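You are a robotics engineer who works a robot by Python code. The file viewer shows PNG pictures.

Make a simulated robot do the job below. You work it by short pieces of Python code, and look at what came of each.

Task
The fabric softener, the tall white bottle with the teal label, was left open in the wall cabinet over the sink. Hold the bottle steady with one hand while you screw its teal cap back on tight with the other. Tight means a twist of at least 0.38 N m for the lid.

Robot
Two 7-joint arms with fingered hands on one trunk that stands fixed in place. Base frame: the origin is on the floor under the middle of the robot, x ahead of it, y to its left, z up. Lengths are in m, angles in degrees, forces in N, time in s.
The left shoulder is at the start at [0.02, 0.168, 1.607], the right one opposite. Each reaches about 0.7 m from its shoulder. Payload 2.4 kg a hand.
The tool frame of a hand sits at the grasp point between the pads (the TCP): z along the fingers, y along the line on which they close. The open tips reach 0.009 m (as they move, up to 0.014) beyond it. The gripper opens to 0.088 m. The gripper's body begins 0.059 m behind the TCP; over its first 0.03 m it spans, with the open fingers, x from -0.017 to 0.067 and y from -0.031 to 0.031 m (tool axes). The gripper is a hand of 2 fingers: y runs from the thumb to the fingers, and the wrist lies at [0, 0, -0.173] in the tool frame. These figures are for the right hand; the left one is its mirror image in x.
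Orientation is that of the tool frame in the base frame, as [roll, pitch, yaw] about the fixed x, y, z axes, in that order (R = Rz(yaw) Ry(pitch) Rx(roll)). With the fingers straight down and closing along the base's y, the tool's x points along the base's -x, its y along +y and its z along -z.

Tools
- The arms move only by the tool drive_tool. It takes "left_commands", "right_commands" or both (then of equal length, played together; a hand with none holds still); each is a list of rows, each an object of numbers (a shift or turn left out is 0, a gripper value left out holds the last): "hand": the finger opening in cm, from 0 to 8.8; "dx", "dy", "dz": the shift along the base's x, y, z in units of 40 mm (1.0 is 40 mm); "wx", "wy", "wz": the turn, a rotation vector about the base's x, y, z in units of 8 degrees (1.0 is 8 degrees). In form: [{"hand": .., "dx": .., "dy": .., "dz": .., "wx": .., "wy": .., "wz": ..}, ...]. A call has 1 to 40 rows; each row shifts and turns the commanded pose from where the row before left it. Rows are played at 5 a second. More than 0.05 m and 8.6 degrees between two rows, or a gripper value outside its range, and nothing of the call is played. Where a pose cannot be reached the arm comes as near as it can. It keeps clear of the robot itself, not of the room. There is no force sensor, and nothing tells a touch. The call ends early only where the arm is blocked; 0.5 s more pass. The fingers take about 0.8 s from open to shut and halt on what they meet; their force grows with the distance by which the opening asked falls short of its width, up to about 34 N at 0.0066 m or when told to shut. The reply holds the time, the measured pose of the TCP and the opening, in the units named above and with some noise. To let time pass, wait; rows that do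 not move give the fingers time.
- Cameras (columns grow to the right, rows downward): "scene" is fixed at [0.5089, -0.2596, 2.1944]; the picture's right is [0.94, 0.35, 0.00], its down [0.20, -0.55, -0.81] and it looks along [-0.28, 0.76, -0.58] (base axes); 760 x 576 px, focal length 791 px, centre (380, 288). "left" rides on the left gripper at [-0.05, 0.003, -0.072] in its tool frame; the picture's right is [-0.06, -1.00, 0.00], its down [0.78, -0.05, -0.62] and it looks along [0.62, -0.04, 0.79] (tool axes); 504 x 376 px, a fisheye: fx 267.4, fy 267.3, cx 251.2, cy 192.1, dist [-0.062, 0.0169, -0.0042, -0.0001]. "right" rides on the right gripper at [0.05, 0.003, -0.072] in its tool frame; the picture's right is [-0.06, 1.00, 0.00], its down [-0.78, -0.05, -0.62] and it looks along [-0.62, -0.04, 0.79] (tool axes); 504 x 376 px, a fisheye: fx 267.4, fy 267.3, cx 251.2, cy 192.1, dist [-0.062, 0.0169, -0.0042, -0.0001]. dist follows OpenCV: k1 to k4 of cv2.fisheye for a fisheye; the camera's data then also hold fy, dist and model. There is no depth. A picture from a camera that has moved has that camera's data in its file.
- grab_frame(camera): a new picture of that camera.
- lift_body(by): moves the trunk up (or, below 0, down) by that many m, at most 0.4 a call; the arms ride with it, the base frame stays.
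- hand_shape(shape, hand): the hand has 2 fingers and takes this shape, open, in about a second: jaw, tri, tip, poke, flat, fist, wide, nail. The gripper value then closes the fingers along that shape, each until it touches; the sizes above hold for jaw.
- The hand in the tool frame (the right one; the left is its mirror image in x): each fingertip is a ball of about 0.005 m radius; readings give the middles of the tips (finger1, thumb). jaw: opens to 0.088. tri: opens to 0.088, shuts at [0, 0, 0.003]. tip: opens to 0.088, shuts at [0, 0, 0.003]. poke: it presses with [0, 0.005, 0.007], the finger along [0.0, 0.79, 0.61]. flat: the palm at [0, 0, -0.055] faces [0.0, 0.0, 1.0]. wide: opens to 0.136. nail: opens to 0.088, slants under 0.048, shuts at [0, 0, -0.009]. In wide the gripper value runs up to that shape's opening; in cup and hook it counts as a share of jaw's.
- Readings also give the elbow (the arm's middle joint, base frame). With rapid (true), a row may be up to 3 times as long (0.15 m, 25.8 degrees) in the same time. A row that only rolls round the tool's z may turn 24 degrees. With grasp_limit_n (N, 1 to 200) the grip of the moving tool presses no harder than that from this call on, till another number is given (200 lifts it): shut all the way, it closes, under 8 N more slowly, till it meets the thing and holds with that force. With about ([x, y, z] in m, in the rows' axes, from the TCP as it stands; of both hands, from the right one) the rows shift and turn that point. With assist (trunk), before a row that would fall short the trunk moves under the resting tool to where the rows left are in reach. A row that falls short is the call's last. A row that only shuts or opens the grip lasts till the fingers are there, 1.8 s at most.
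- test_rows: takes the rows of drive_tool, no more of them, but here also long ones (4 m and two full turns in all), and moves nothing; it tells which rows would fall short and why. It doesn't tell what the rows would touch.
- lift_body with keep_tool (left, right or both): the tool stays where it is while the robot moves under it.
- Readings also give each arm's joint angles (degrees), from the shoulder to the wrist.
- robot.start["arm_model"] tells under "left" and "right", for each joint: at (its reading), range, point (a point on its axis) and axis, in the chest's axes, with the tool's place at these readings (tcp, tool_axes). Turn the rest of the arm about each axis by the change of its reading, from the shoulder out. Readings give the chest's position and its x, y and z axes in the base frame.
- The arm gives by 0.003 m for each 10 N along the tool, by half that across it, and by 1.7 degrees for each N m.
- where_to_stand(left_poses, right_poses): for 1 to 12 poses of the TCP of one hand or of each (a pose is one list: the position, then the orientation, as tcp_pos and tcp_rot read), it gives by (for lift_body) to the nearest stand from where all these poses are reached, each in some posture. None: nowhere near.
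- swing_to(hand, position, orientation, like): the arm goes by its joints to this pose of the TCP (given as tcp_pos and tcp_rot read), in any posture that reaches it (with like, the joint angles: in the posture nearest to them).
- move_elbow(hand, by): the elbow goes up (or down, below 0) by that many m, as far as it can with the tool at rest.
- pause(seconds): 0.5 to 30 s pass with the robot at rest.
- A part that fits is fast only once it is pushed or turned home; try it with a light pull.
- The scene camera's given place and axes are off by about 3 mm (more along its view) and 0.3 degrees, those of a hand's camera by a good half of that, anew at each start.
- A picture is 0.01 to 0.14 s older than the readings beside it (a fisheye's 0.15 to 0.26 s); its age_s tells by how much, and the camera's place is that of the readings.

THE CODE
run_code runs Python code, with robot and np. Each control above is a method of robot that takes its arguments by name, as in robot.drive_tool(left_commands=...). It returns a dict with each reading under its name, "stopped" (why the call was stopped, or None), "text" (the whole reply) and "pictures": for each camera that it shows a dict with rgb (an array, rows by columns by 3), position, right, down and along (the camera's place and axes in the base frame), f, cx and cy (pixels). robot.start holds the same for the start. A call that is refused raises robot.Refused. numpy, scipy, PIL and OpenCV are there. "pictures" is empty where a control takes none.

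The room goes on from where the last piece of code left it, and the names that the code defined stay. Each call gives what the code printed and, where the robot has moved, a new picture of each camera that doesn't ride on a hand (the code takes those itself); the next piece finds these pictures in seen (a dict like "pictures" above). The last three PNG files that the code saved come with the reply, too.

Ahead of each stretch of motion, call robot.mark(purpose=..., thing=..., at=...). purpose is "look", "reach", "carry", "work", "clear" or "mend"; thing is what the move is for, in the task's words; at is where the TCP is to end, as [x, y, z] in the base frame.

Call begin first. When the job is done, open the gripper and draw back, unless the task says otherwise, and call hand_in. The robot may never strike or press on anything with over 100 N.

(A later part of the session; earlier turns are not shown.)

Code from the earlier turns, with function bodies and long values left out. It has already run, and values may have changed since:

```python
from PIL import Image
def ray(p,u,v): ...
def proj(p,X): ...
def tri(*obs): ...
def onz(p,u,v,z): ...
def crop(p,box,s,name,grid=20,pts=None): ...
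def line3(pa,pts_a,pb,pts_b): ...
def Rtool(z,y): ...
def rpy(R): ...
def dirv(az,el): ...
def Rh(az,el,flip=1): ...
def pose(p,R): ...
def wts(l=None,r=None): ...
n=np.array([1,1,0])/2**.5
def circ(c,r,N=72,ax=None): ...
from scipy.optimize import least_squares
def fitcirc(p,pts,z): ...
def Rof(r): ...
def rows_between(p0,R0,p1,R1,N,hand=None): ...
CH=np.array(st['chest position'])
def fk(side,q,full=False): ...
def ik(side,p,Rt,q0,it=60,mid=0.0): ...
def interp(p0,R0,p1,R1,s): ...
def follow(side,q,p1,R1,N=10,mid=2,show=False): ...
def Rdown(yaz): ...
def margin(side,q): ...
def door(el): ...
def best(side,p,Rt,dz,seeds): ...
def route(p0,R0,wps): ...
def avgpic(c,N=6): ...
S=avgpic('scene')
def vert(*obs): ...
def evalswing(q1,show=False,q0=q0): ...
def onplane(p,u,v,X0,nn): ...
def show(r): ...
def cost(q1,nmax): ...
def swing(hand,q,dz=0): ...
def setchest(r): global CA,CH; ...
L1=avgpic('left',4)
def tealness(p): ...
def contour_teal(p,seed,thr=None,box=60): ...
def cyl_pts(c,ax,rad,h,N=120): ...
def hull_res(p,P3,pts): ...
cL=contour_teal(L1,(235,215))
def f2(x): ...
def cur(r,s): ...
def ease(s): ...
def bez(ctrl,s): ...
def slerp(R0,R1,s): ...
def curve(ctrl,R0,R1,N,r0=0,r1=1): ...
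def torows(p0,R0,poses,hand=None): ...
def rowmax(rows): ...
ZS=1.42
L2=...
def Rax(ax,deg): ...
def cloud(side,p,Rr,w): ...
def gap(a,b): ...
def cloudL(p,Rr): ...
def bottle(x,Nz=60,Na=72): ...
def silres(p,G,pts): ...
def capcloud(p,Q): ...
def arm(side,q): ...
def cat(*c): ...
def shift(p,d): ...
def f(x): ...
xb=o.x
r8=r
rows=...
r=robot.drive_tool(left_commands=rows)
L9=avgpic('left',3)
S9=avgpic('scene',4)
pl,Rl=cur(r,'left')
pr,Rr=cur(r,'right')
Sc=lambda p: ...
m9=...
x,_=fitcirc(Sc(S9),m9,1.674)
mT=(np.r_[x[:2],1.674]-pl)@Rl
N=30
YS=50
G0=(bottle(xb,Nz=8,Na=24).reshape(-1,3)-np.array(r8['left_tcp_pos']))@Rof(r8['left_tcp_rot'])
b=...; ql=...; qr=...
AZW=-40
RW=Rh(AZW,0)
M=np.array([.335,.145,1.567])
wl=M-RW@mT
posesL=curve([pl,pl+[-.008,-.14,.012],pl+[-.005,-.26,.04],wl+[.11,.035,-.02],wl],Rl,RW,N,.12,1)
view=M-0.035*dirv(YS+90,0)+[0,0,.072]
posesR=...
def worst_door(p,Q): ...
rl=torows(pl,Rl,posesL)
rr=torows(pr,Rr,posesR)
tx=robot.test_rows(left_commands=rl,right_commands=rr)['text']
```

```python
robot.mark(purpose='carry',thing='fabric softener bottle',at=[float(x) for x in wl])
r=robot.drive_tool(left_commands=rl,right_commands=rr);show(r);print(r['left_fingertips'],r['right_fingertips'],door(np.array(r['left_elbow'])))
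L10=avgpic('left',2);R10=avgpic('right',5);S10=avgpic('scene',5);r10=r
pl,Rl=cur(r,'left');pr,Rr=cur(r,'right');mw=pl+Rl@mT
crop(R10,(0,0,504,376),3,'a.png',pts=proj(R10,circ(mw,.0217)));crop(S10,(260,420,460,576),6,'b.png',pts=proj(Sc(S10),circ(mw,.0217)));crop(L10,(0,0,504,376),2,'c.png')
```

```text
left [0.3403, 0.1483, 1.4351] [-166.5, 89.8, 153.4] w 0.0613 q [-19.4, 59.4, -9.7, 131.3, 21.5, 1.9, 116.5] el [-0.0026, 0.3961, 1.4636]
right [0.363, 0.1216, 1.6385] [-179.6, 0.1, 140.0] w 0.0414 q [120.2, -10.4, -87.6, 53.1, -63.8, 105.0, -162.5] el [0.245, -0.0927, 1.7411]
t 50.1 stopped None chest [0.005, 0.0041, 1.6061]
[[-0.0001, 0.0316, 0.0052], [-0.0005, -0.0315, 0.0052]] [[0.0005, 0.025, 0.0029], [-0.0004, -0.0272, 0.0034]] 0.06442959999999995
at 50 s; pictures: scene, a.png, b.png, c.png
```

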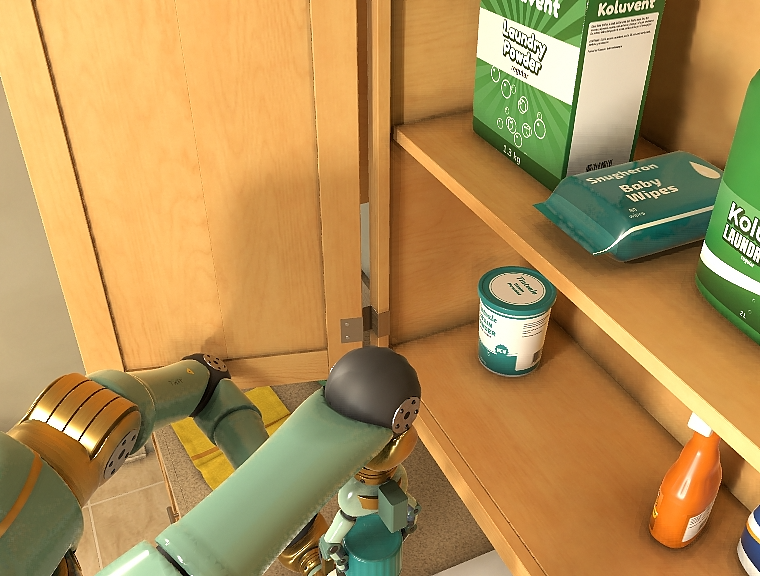

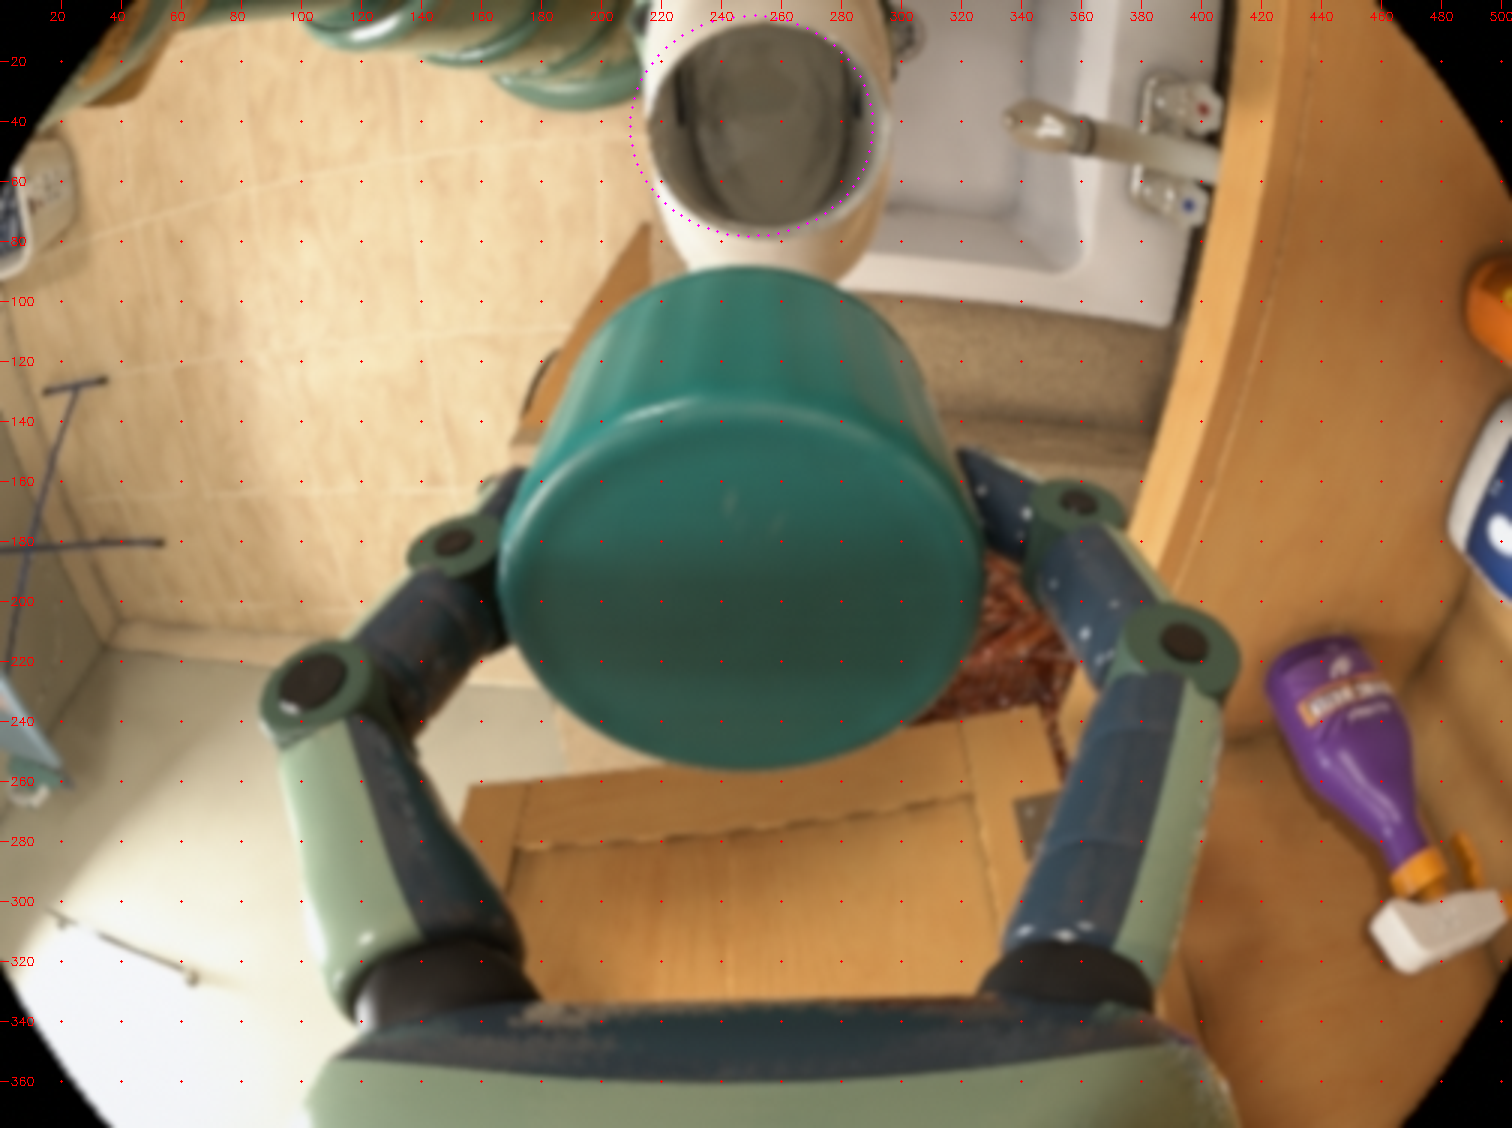

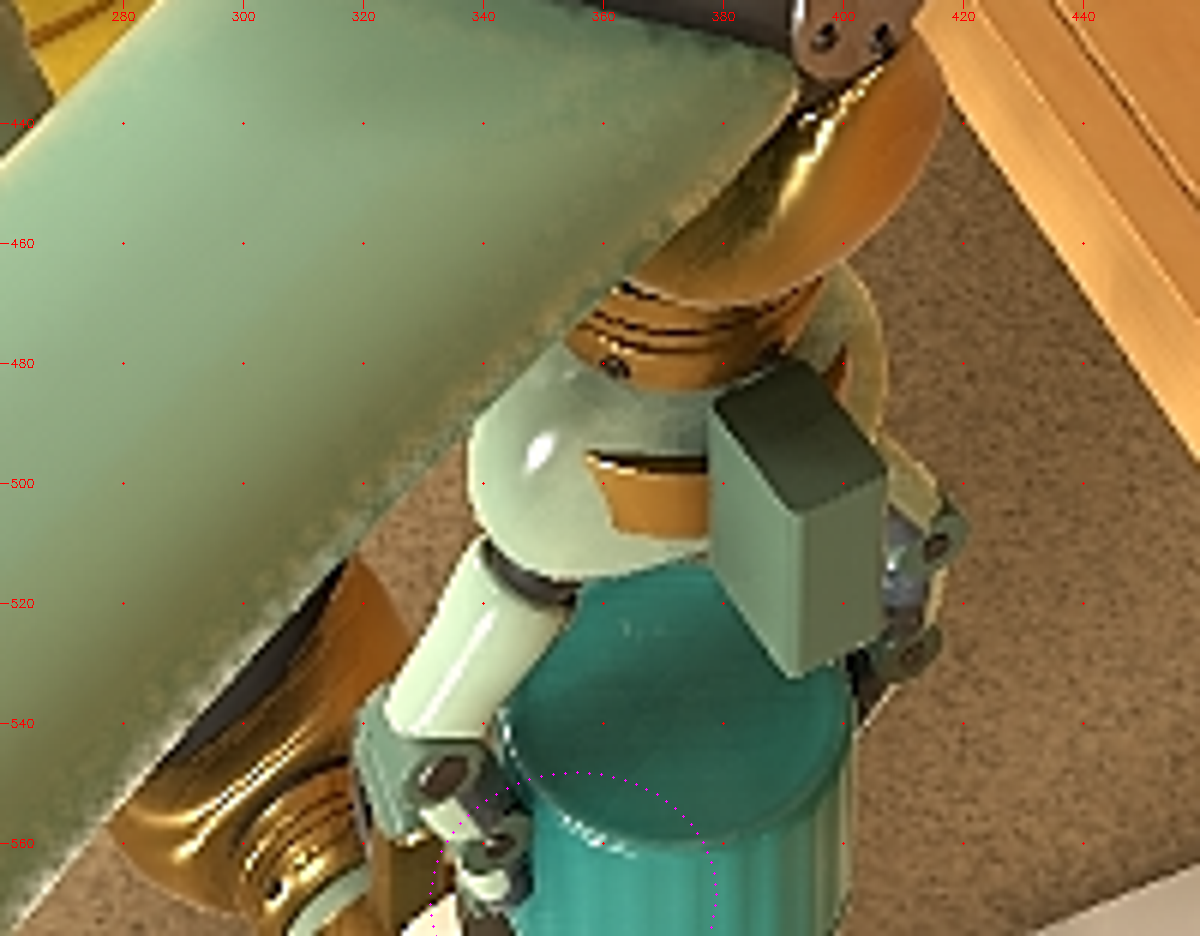

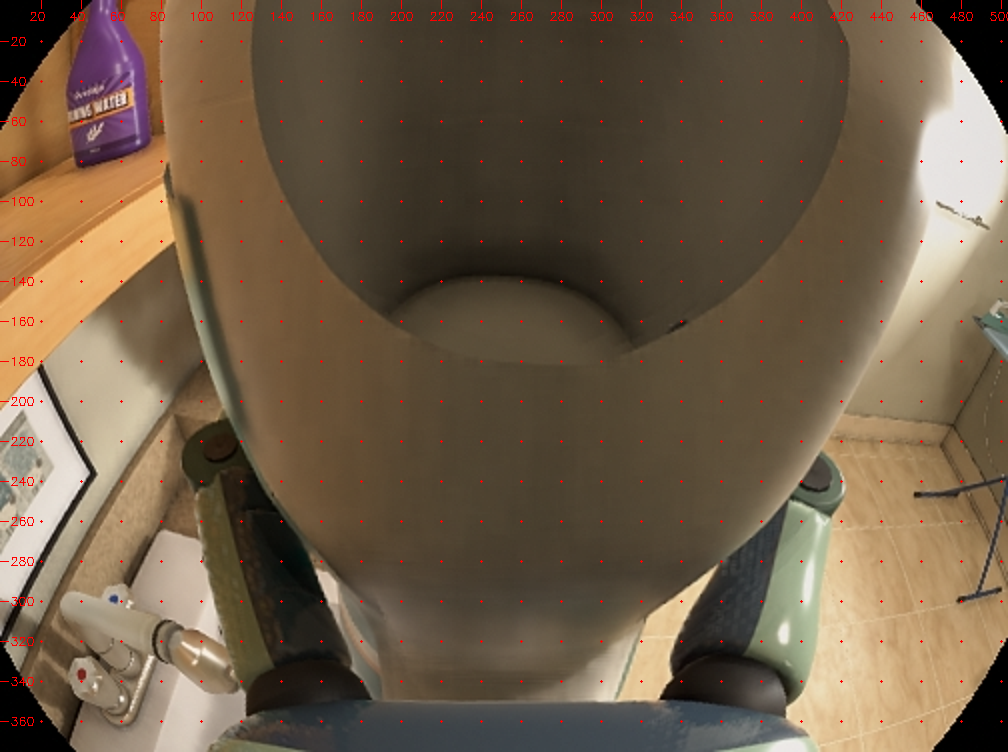

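```python
crop(R10,(195,0,315,100),11,'a.png',grid=10)
p=dict(R10);a=p['rgb'].astype(float);p['rgb']=np.clip((a-50)*3,0,255).astype(np.uint8);crop(p,(195,0,315,100),11,'b.png',grid=10)
crop(R10,(150,75,345,270),6,'c.png',grid=10)
print('door change',np.abs(S10['rgb'][0:330,0:360].astype(float)-seen['scene']['rgb'][0:330,0:360]).mean(), np.abs(S10['rgb'][0:200,0:100].astype(float)-S['rgb'][0:200,0:100]).mean())
```

```text
door change 0.6055218855218856 2.7053166666666666
at 50 s; pictures: a.png, b.png, c.png
```

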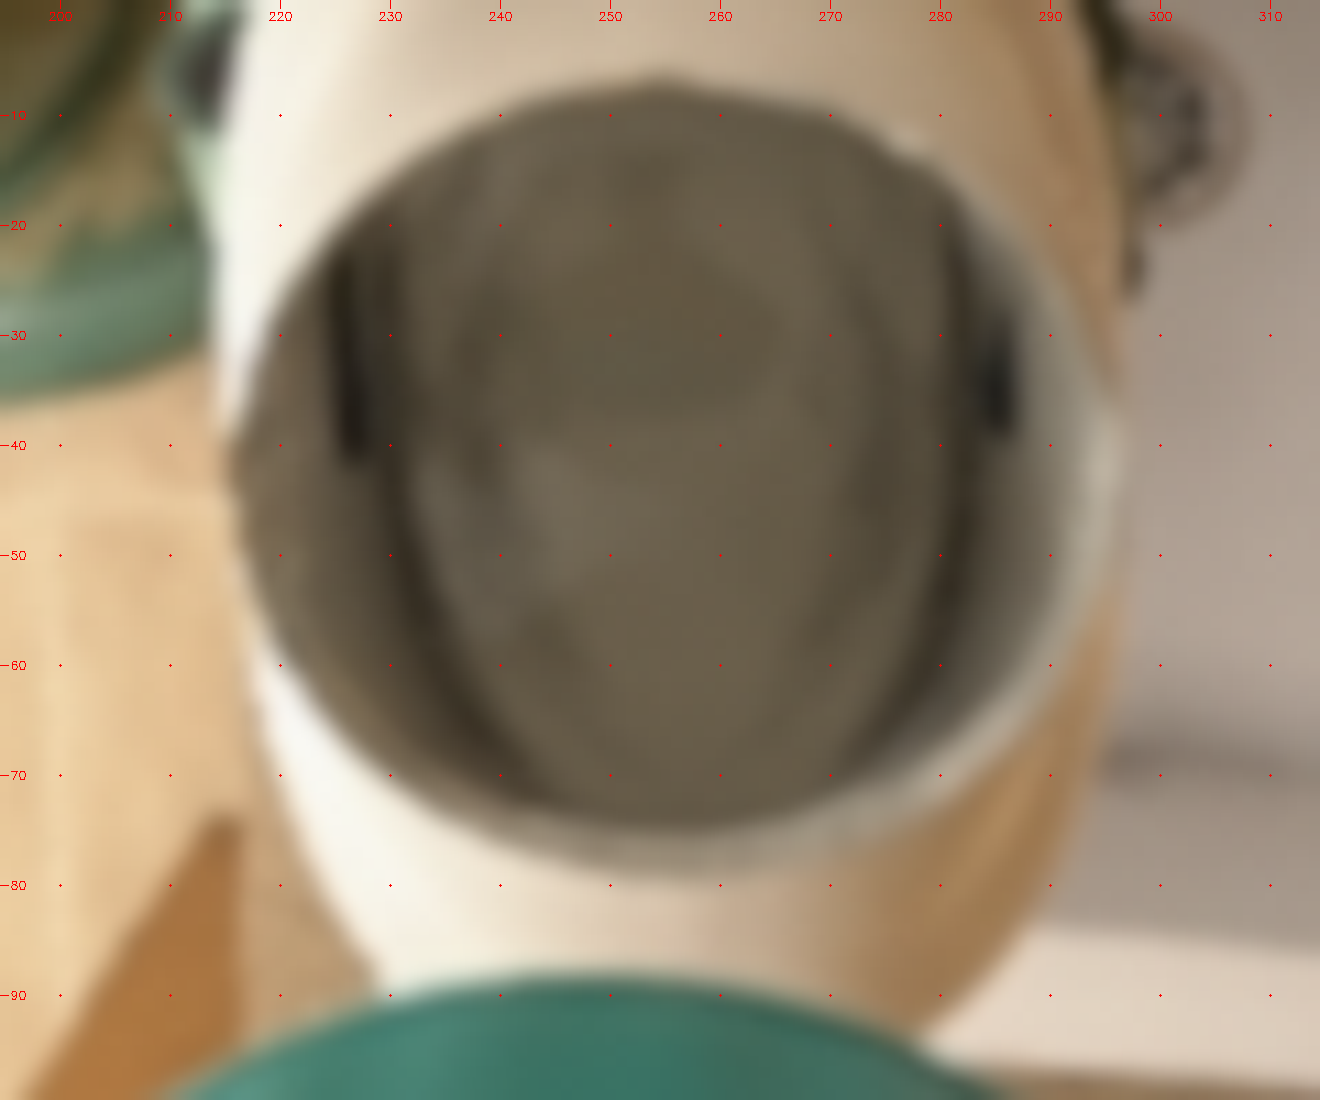

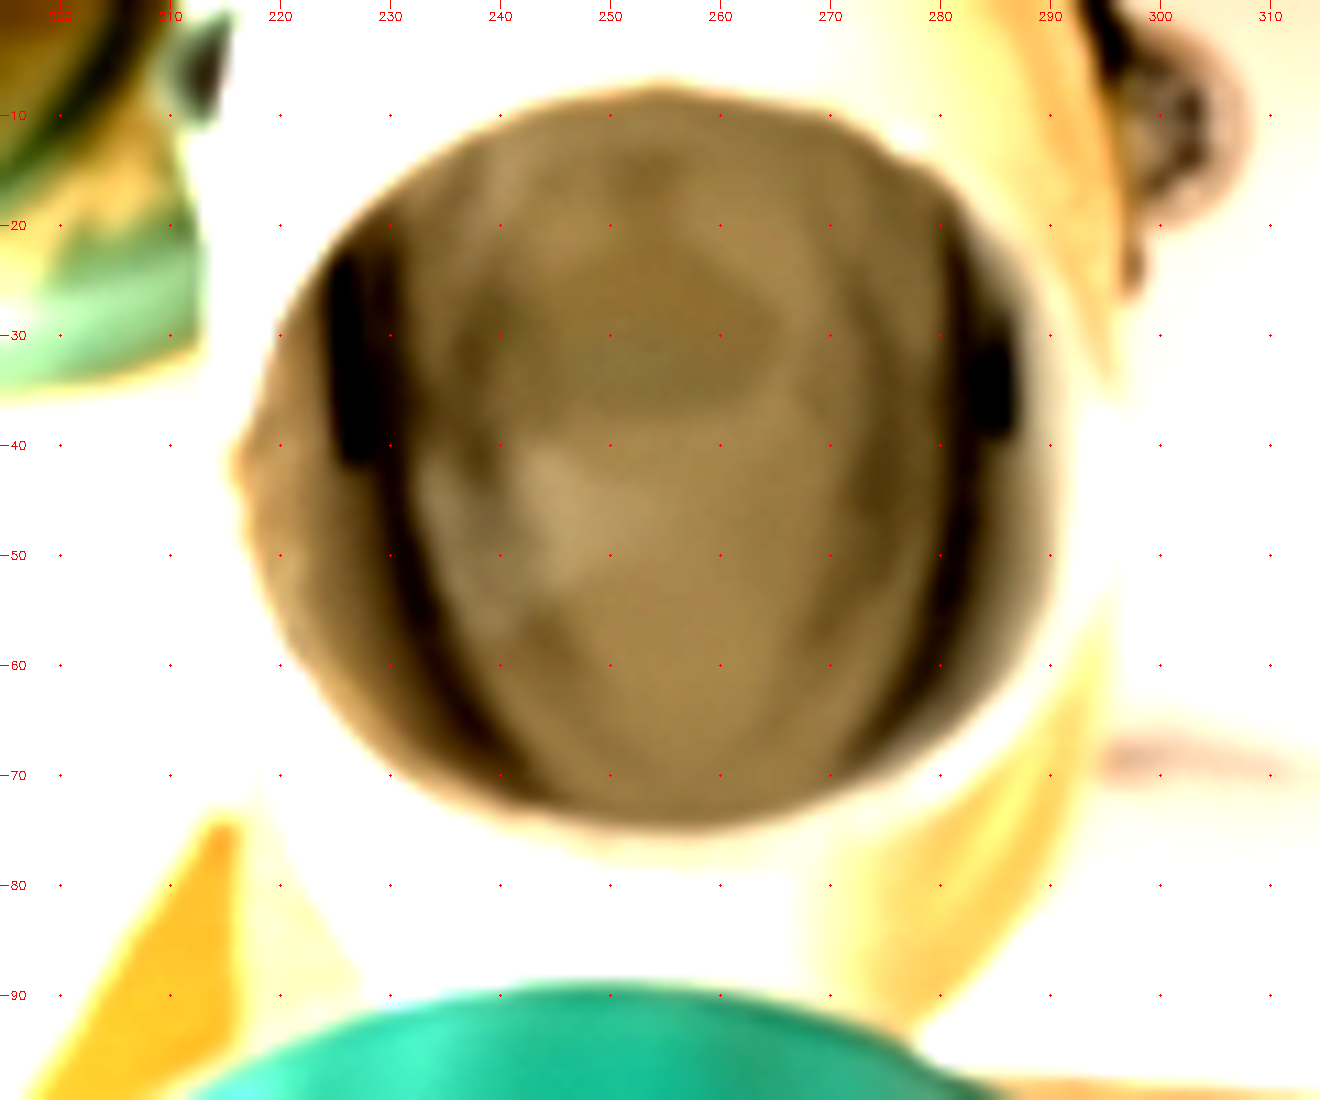

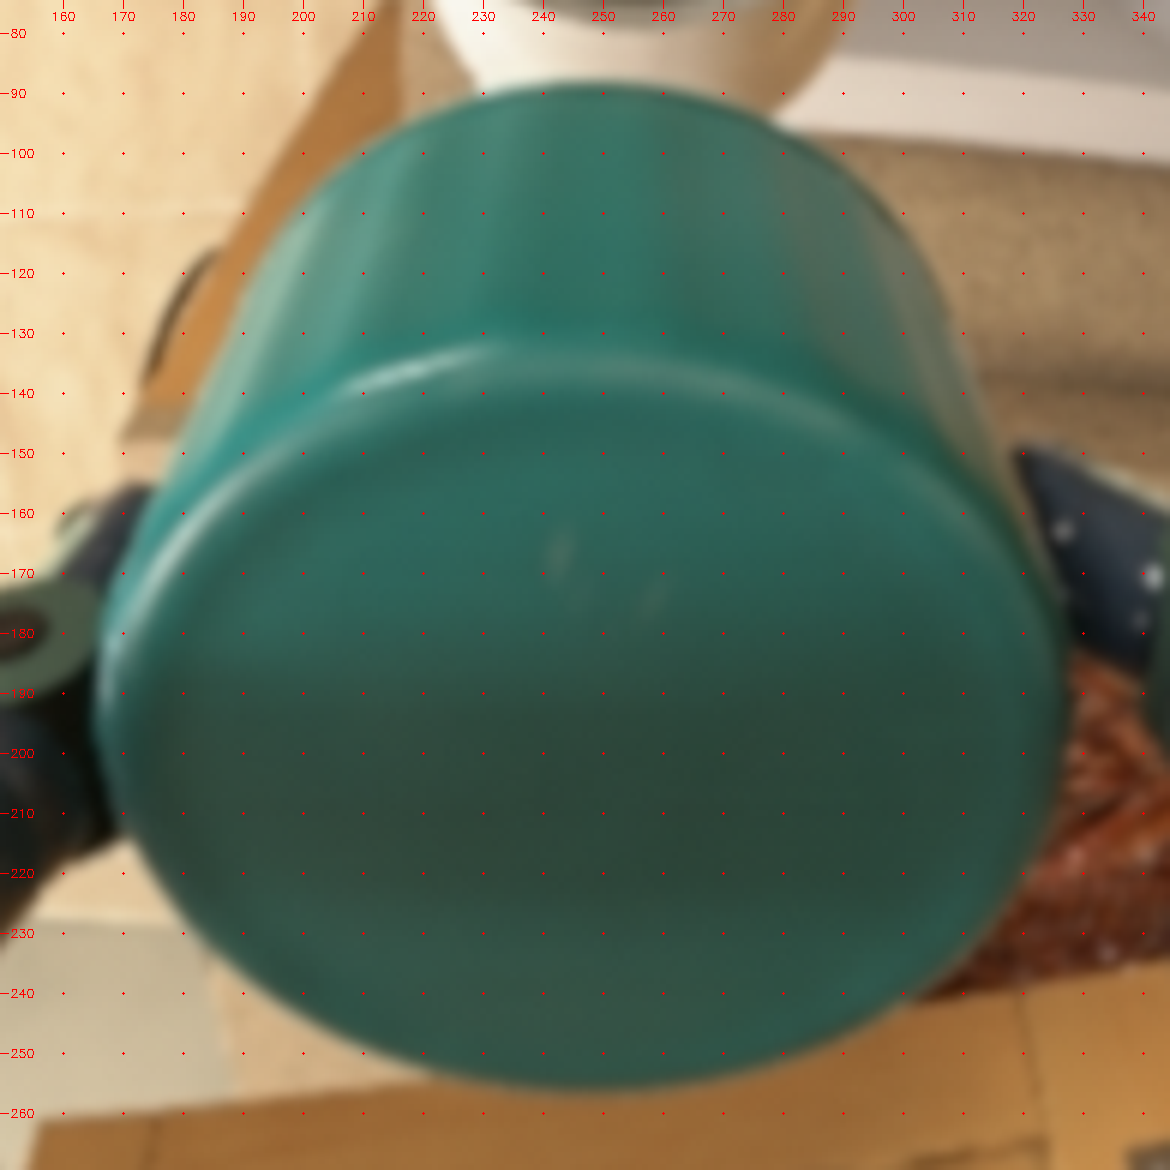

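```python
def cap_pts(c,ax,rad,h,fil=.002,N=120):
    ax=np.array(ax,float);ax/=np.linalg.norm(ax);e1=np.cross(ax,[1,0.01,0]);e1/=np.linalg.norm(e1);e2=np.cross(ax,e1)
    a=np.linspace(0,2*np.pi,N,endpoint=False);ring=np.outer(np.cos(a),e1)+np.outer(np.sin(a),e2)
    out=[c+ring*rad]+[c+ring*(rad-fil+fil*np.cos(t_))+ax*(h-fil+fil*np.sin(t_)) for t_ in (0,.4,.8,1.2,1.57)]
    return np.concatenate(out)    # c = bottom centre, ax = up
capR=np.array([(248,87.8),(230,89.8),(215,96),(203,106),(194,119),(186,137),(177,156),(168,175),(165.5,193),(170,212),(181,229),(198,243.5),(220,253),(248,256.8),(275,253),(298,243),(315,227),(325,207),(327.5,189),(325,172),(317,150),(308,127),(301,113),(291,102),(279,95.3),(265,89.8)])
capL2=np.array([(243,100.5),(215,104),(190,115),(172,133),(165,153),(168,187),(177,213),(187,240),(200,257),(220,268),(243,272),(268,268),(290,254),(303,235),(315,210),(326,183),(328.5,165),(323,143),(308,122),(285,108),(265,102)])
def f(x):
    P3=cap_pts(x[:3],[0,0,1],x[3],x[4],x[5]);return np.r_[hull_res(L2,P3,capL2),hull_res(L1,P3,cL),(x[5]-.002)/.002]
o=least_squares(f,[.542,.328,1.42,.024,.035,.002],loss='soft_l1',x_scale=.001);print('cap by left cam',o.x,np.abs(o.fun).mean())
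CR,CHt,CF=o.x[3:6]
def toolcam(p,pt,Rt):
    q=dict(p);q['position']=(p['position']-pt)@Rt
    for k in('right','down','along'):q[k]=p[k]@Rt
    return q
RT=toolcam(R10,pr,Rr);print(RT['position'],RT['along'])
for free in (0,1):
    o=least_squares(lambda x:np.r_[hull_res(RT,cap_pts(x[:3],[x[3]*free,x[4]*free,-1],CR,CHt,CF),capR),x[3:]*1e-3],[0,0,.018,0,0],x_scale=[.001]*3+[.02]*2);print('cap bottom centre in right tool (nominal cam)',o.x,np.abs(o.fun).mean())
    if not free: capB=o.x[:3].copy()
mR=np.array([(255,7),(243,8.8),(232,14.2),(223.5,22.3),(218,32),(215.6,43),(217.5,55),(223,65),(232,73),(243,77.7),(255,79.2),(268,77.7),(280,72.6),(289.5,64),(295,52),(296,42),(294,32),(288,22),(280,15),(269,9.3)])
def ringres(p,c,ax,rad,pts):
    return hull_res(p,cyl_pts(c,ax,rad,0)[:120],pts)
for rad in (.0213,.0217,.0221):
    o=least_squares(lambda x:ringres(R10,x,[0,0,1],rad,mR),mw,x_scale=.001);print(rad,'mouth world',o.x,'right tool',(o.x-pr)@Rr,'left tool',(o.x-pl)@Rl,np.abs(o.fun).mean())
print(mT)
for nm,q in [('f1',(227.5,34)),('f2',(285,34))]: print(nm,onz(R10,*q,pl[2]))
print(pl+np.array(r['left_fingertips'])@Rl.T)
```

```text
cap by left cam [0.5433 0.3288 1.4191 0.0243 0.0366 0.0022] 0.22606875670364834
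[ 0.0507  0.0032 -0.073 ] [-0.6166 -0.0357  0.7865]
cap bottom centre in right tool (nominal cam) [ 0.0003 -0.0009  0.021   0.      0.    ] 0.5858022225970096
cap bottom centre in right tool (nominal cam) [ 0.0006 -0.0006  0.021  -0.0213 -0.018 ] 0.4563280495546693
0.0213 mouth world [0.3383 0.1481 1.5659] right tool [0.0361 0.0049 0.0725] left tool [-0.1308 -0.0016 -0.0019] 0.2466701997999361
0.0217 mouth world [0.3385 0.1479 1.5632] right tool [0.0358 0.0049 0.0752] left tool [-0.1281 -0.0016 -0.0016] 0.2466701997958352
0.0221 mouth world [0.3387 0.1477 1.5604] right tool [0.0355 0.0049 0.078 ] left tool [-0.1253 -0.0016 -0.0013] 0.24667019981132982
[-0.1292 -0.0047 -0.003 ]
f1 [0.3215 0.1268 1.4351]
f2 [0.3605 0.1689 1.4351]
[[0.3646 0.1691 1.4352]
 [0.324  0.1209 1.4356]]
at 50 s; pictures: none, as the robot has not moved
```

```python
def readmean(N=6):
    a={'left':[],'right':[]}
    for _ in range(N):
        for s in a:
            p=robot.grab_frame(camera=s)['pictures'][s];a[s].append(np.r_[p['position'],p['right'],p['down'],p['along']])
    return {s:np.mean(v,0) for s,v in a.items()},{s:np.std(v,0) for s,v in a.items()}
g=robot.grab_frame(camera='left');print([k for k in g.keys()])
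MW=np.array([0.3385,0.1479,1.5635]);capB=np.array([.0004,-.0008,.021])
Q=Rdown(YS+2);tg=MW+[0,0,.014]-Q@capB
poses=curve([pr,np.r_[tg[:2],pr[2]-.012],tg],Rr,Q,7)
rows=torows(pr,Rr,poses);print(rowmax(rows))
tx=robot.test_rows(right_commands=rows+[dict(dz=-.5)]+[dict(wz=-3.0)]*14)['text'];print(tx)
robot.mark(purpose='carry',thing='teal cap',at=[float(x) for x in tg-[0,0,.016]])
r=robot.drive_tool(right_commands=rows);show(r)
R11=avgpic('right',5);S11=avgpic('scene',4);r11=r
pl,Rl=cur(r,'left');pr,Rr=cur(r,'right');print('cap bottom - mouth',pr+Rr@capB-MW)
crop(R11,(170,20,330,150),9,'a.png',grid=10,pts=proj(R11,circ(MW,.0217)));crop(S11,(280,460,440,576),7,'b.png',pts=proj(Sc(S11),circ(MW,.0217)))
```

```text
['stopped', 'text', 'taken', 'pictures']
(np.float64(0.0104), np.float64(0.38))
every row is in reach
right fingertips at the last pose, as now bent (base frame): [[0.345, 0.173, 1.576], [0.333, 0.121, 1.576]]
left [0.3404, 0.1485, 1.436] [176.9, 89.9, 136.7] w 0.0613 q [-19.4, 59.5, -9.6, 131.3, 21.5, 1.9, 116.5] el [-0.0026, 0.3961, 1.4636]
right [0.3392, 0.1496, 1.6017] [-180.0, -0.2, 142.2] w 0.0414 q [116.8, -11.6, -88.1, 61.7, -65.0, 98.7, -156.3] el [0.2507, -0.0857, 1.7253]
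t 51.9 stopped None chest [0.0051, 0.0043, 1.6061]
cap bottom - mouth [-0.0002  0.0014  0.0172]
at 52 s; pictures: scene, a.png, b.png
```

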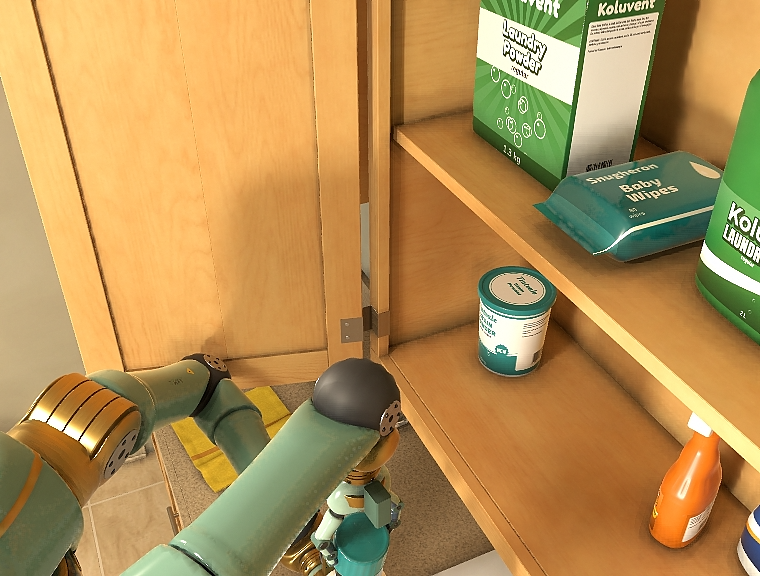

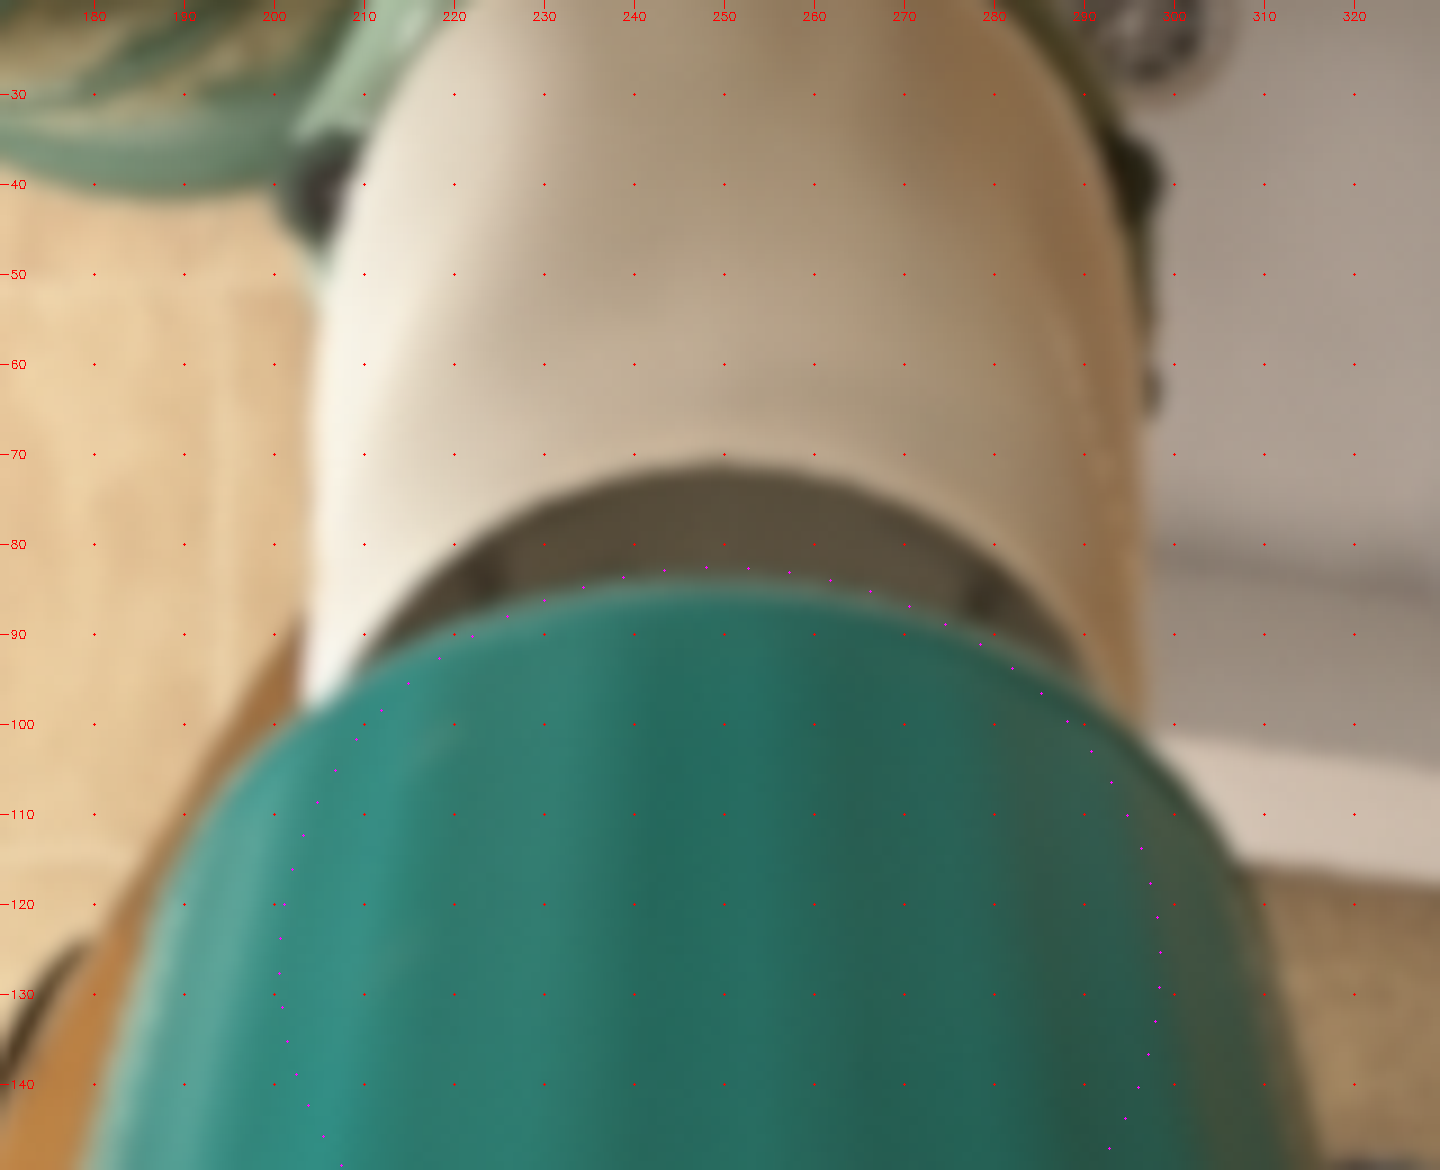

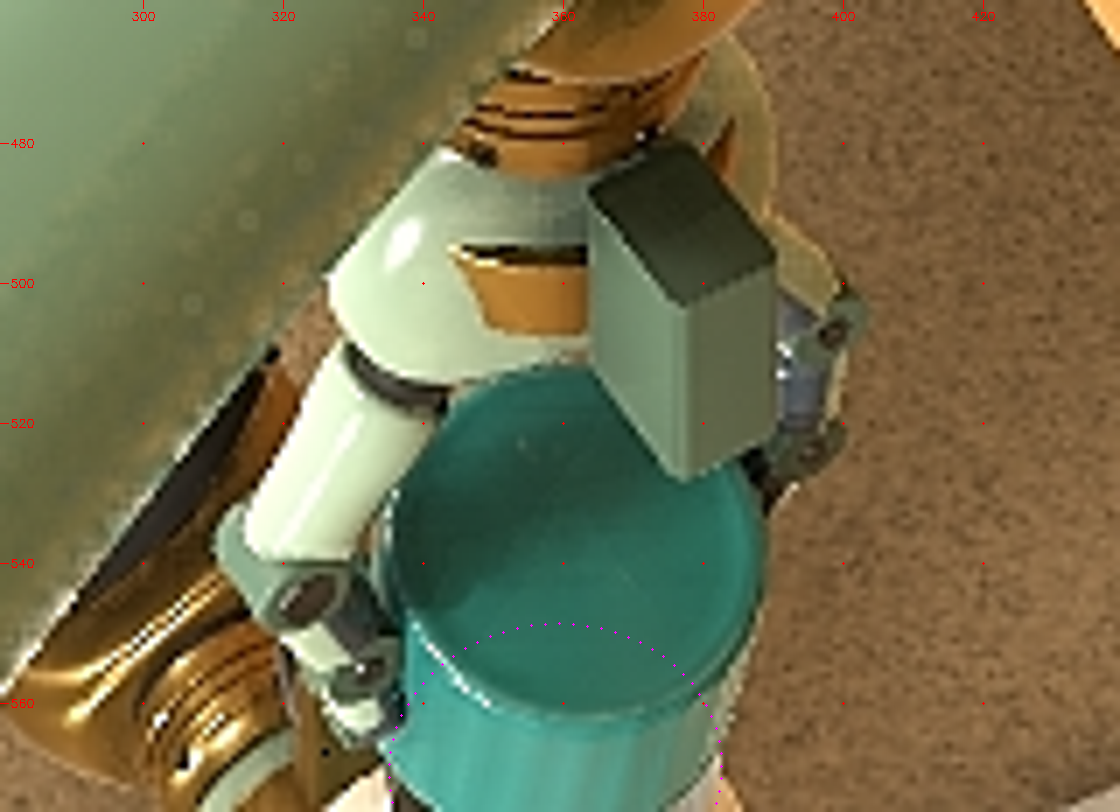

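```python
L11=avgpic('left',3)
print(r['left_fingertips'],r['right_fingertips'],tg)
crop(R11,(120,0,380,290),5,'a.png',grid=10,pts=capR)
Image.fromarray(np.concatenate([L10['rgb'],L11['rgb']],1)).resize((1764,658)).save('b.png')
print(L10['position'],L11['position'],L10['along'],L11['along'])
```

```text
[[-0.0001, 0.0316, 0.0052], [-0.0005, -0.0315, 0.0052]] [[0.0005, 0.025, 0.0029], [0.0, -0.027, 0.0033]] [0.3393 0.1483 1.5985]
[0.2889 0.1978 1.4856] [0.2882 0.198  1.4859] [ 0.5736 -0.5355 -0.6199] [ 0.5761 -0.5342 -0.6186]
at 52 s; pictures: a.png, b.png
```

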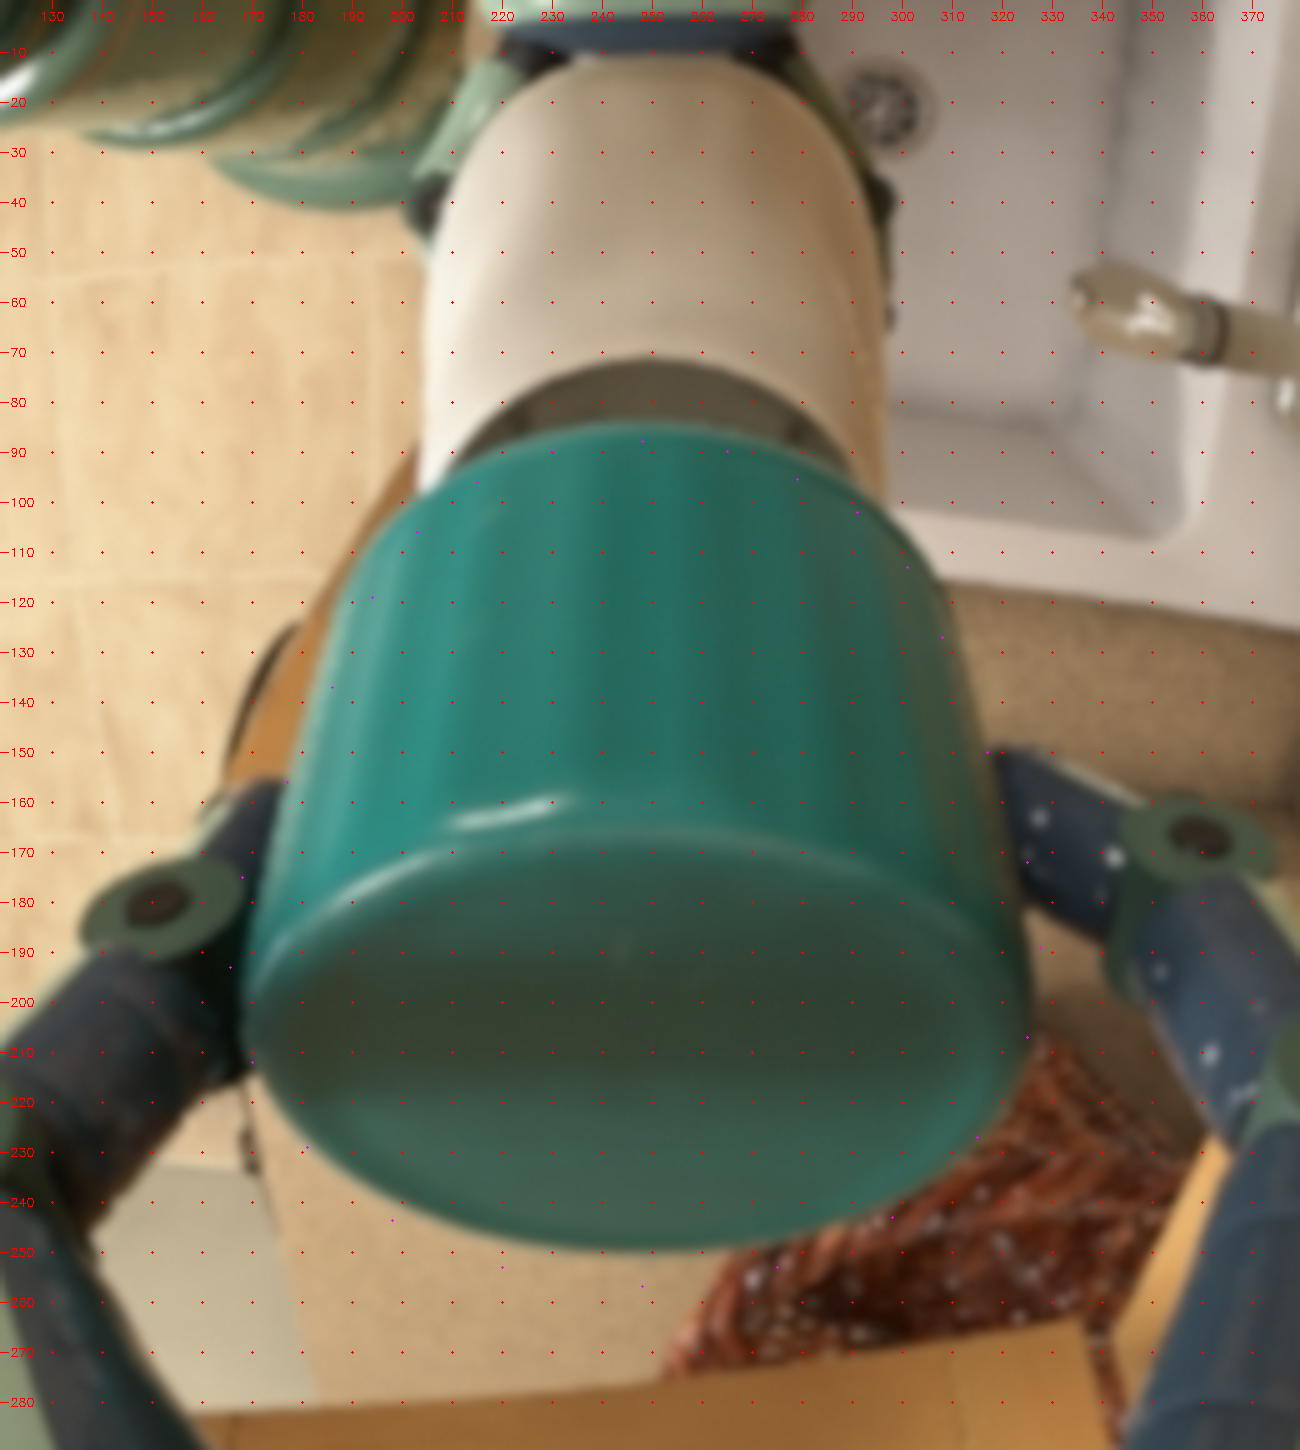

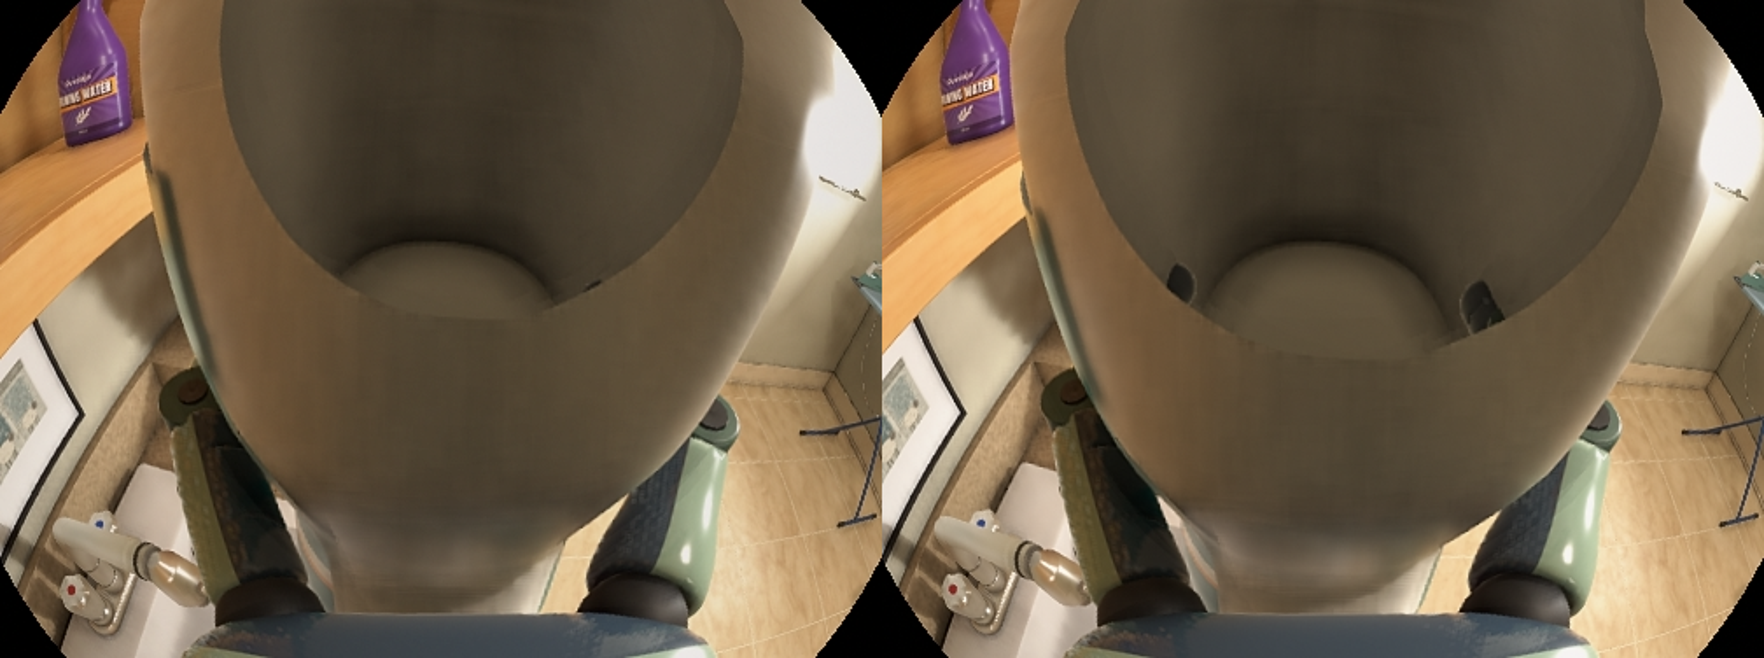

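```python
capR2=np.array([(248,84.2),(230,86.3),(215,91.5),(200,101),(190,113),(183,137),(176,163),(170,190),(167.7,207),(172,219),(183,231),(200,241.5),(222,247.7),(248,250),(275,247),(298,239),(315,226),(323.5,213),(326.5,200),(323,178),(316,147),(309,120),(301,106),(290,96.3),(279,90.5),(265,86)])
RT=toolcam(R11,pr,Rr)
def fitcap(RT,pts,x0=[0,0,.018,0,0]):
    o=least_squares(lambda x:hull_res(RT,cap_pts(x[:3],[x[3],x[4],-1],CR,CHt,CF),pts),x0,x_scale=[.001]*3+[.02]*2)
    a=np.r_[o.x[3:],-1];a/=np.linalg.norm(a);return o.x[:3],a,np.abs(o.fun).mean()
b,a,e=fitcap(RT,capR2,[.004,0,.02,-.3,0]);print('bottom',b,'axis',a,np.degrees(np.arccos(-a[2])),e,'centre',b+a*CHt/2)
mR2=np.array([(250,71),(240,72),(230,75.3),(220,81.5),(212,89.5),(209,94),(260,72),(270,75.3),(280,81.3),(287,88.5),(290,93)])
for z in (1.561,1.5635,1.566):
    o=least_squares(lambda x:ringres(R11,np.r_[x,z],[0,0,1],.0217,mR2),MW[:2],x_scale=.001);m=np.r_[o.x,z];print(z,m,'right tool',(m-pr)@Rr,'left',(m-pl)@Rl,np.abs(o.fun).mean())
e1=np.cross([0,1,0],a);e1*=np.sign(e1[0])
print('rim +x',b+e1*CR,'rim -x',b-e1*CR)
for p_,Q_ in poses: print(((MW-p_)@Q_-capB).round(4))
```

```text
bottom [ 0.0024 -0.0022  0.0241] axis [-0.2551 -0.0145 -0.9668] 14.80402809070634 0.49894544929515566 centre [-0.0022 -0.0025  0.0064]
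1.561 [0.3355 0.1509 1.561 ] right tool [ 0.0036 -0.0013  0.0407] left [-0.125  -0.0014 -0.0055] 0.6478590480096077
1.5635 [0.3352 0.1511 1.5635] right tool [ 0.004  -0.0013  0.0382] left [-0.1275 -0.0013 -0.0059] 0.8299064889885841
1.566 [0.3349 0.1514 1.566 ] right tool [ 0.0044 -0.0012  0.0357] left [-0.13   -0.0013 -0.0064] 1.0111303639651943
rim +x [ 0.026  -0.0022  0.0179] rim -x [-0.0211 -0.0022  0.0303]
[0.0293 0.0049 0.0516]
[0.0208 0.0036 0.0475]
[0.0124 0.0023 0.0415]
[0.0059 0.0011 0.0342]
[0.0019 0.0004 0.0262]
[0.0003 0.0001 0.0189]
[0.    0.    0.014]
at 52 s; pictures: none, as the robot has not moved
```

```python
bw=pr+Rr@b;aw=Rr@a
P3=cap_pts(bw,aw,CR,CHt,CF,N=60)
crop(R11,(150,60,350,270),6,'a.png',grid=10,pts=proj(R11,np.r_[P3[:60],P3[180:240]]))
crop(S11,(310,490,410,576),11,'b.png',grid=10,pts=proj(Sc(S11),np.r_[P3[:60],P3[180:240]]))
p10,Q10=cur(r10,'right');P3=cap_pts(p10+Q10@capB,Q10@[0,0,-1],CR,CHt,CF,N=60)
crop(S10,(320,490,420,576),11,'c.png',grid=10,pts=proj(Sc(S10),np.r_[P3[:60],P3[180:240]]))
```

```text
at 52 s; pictures: a.png, b.png, c.png
```

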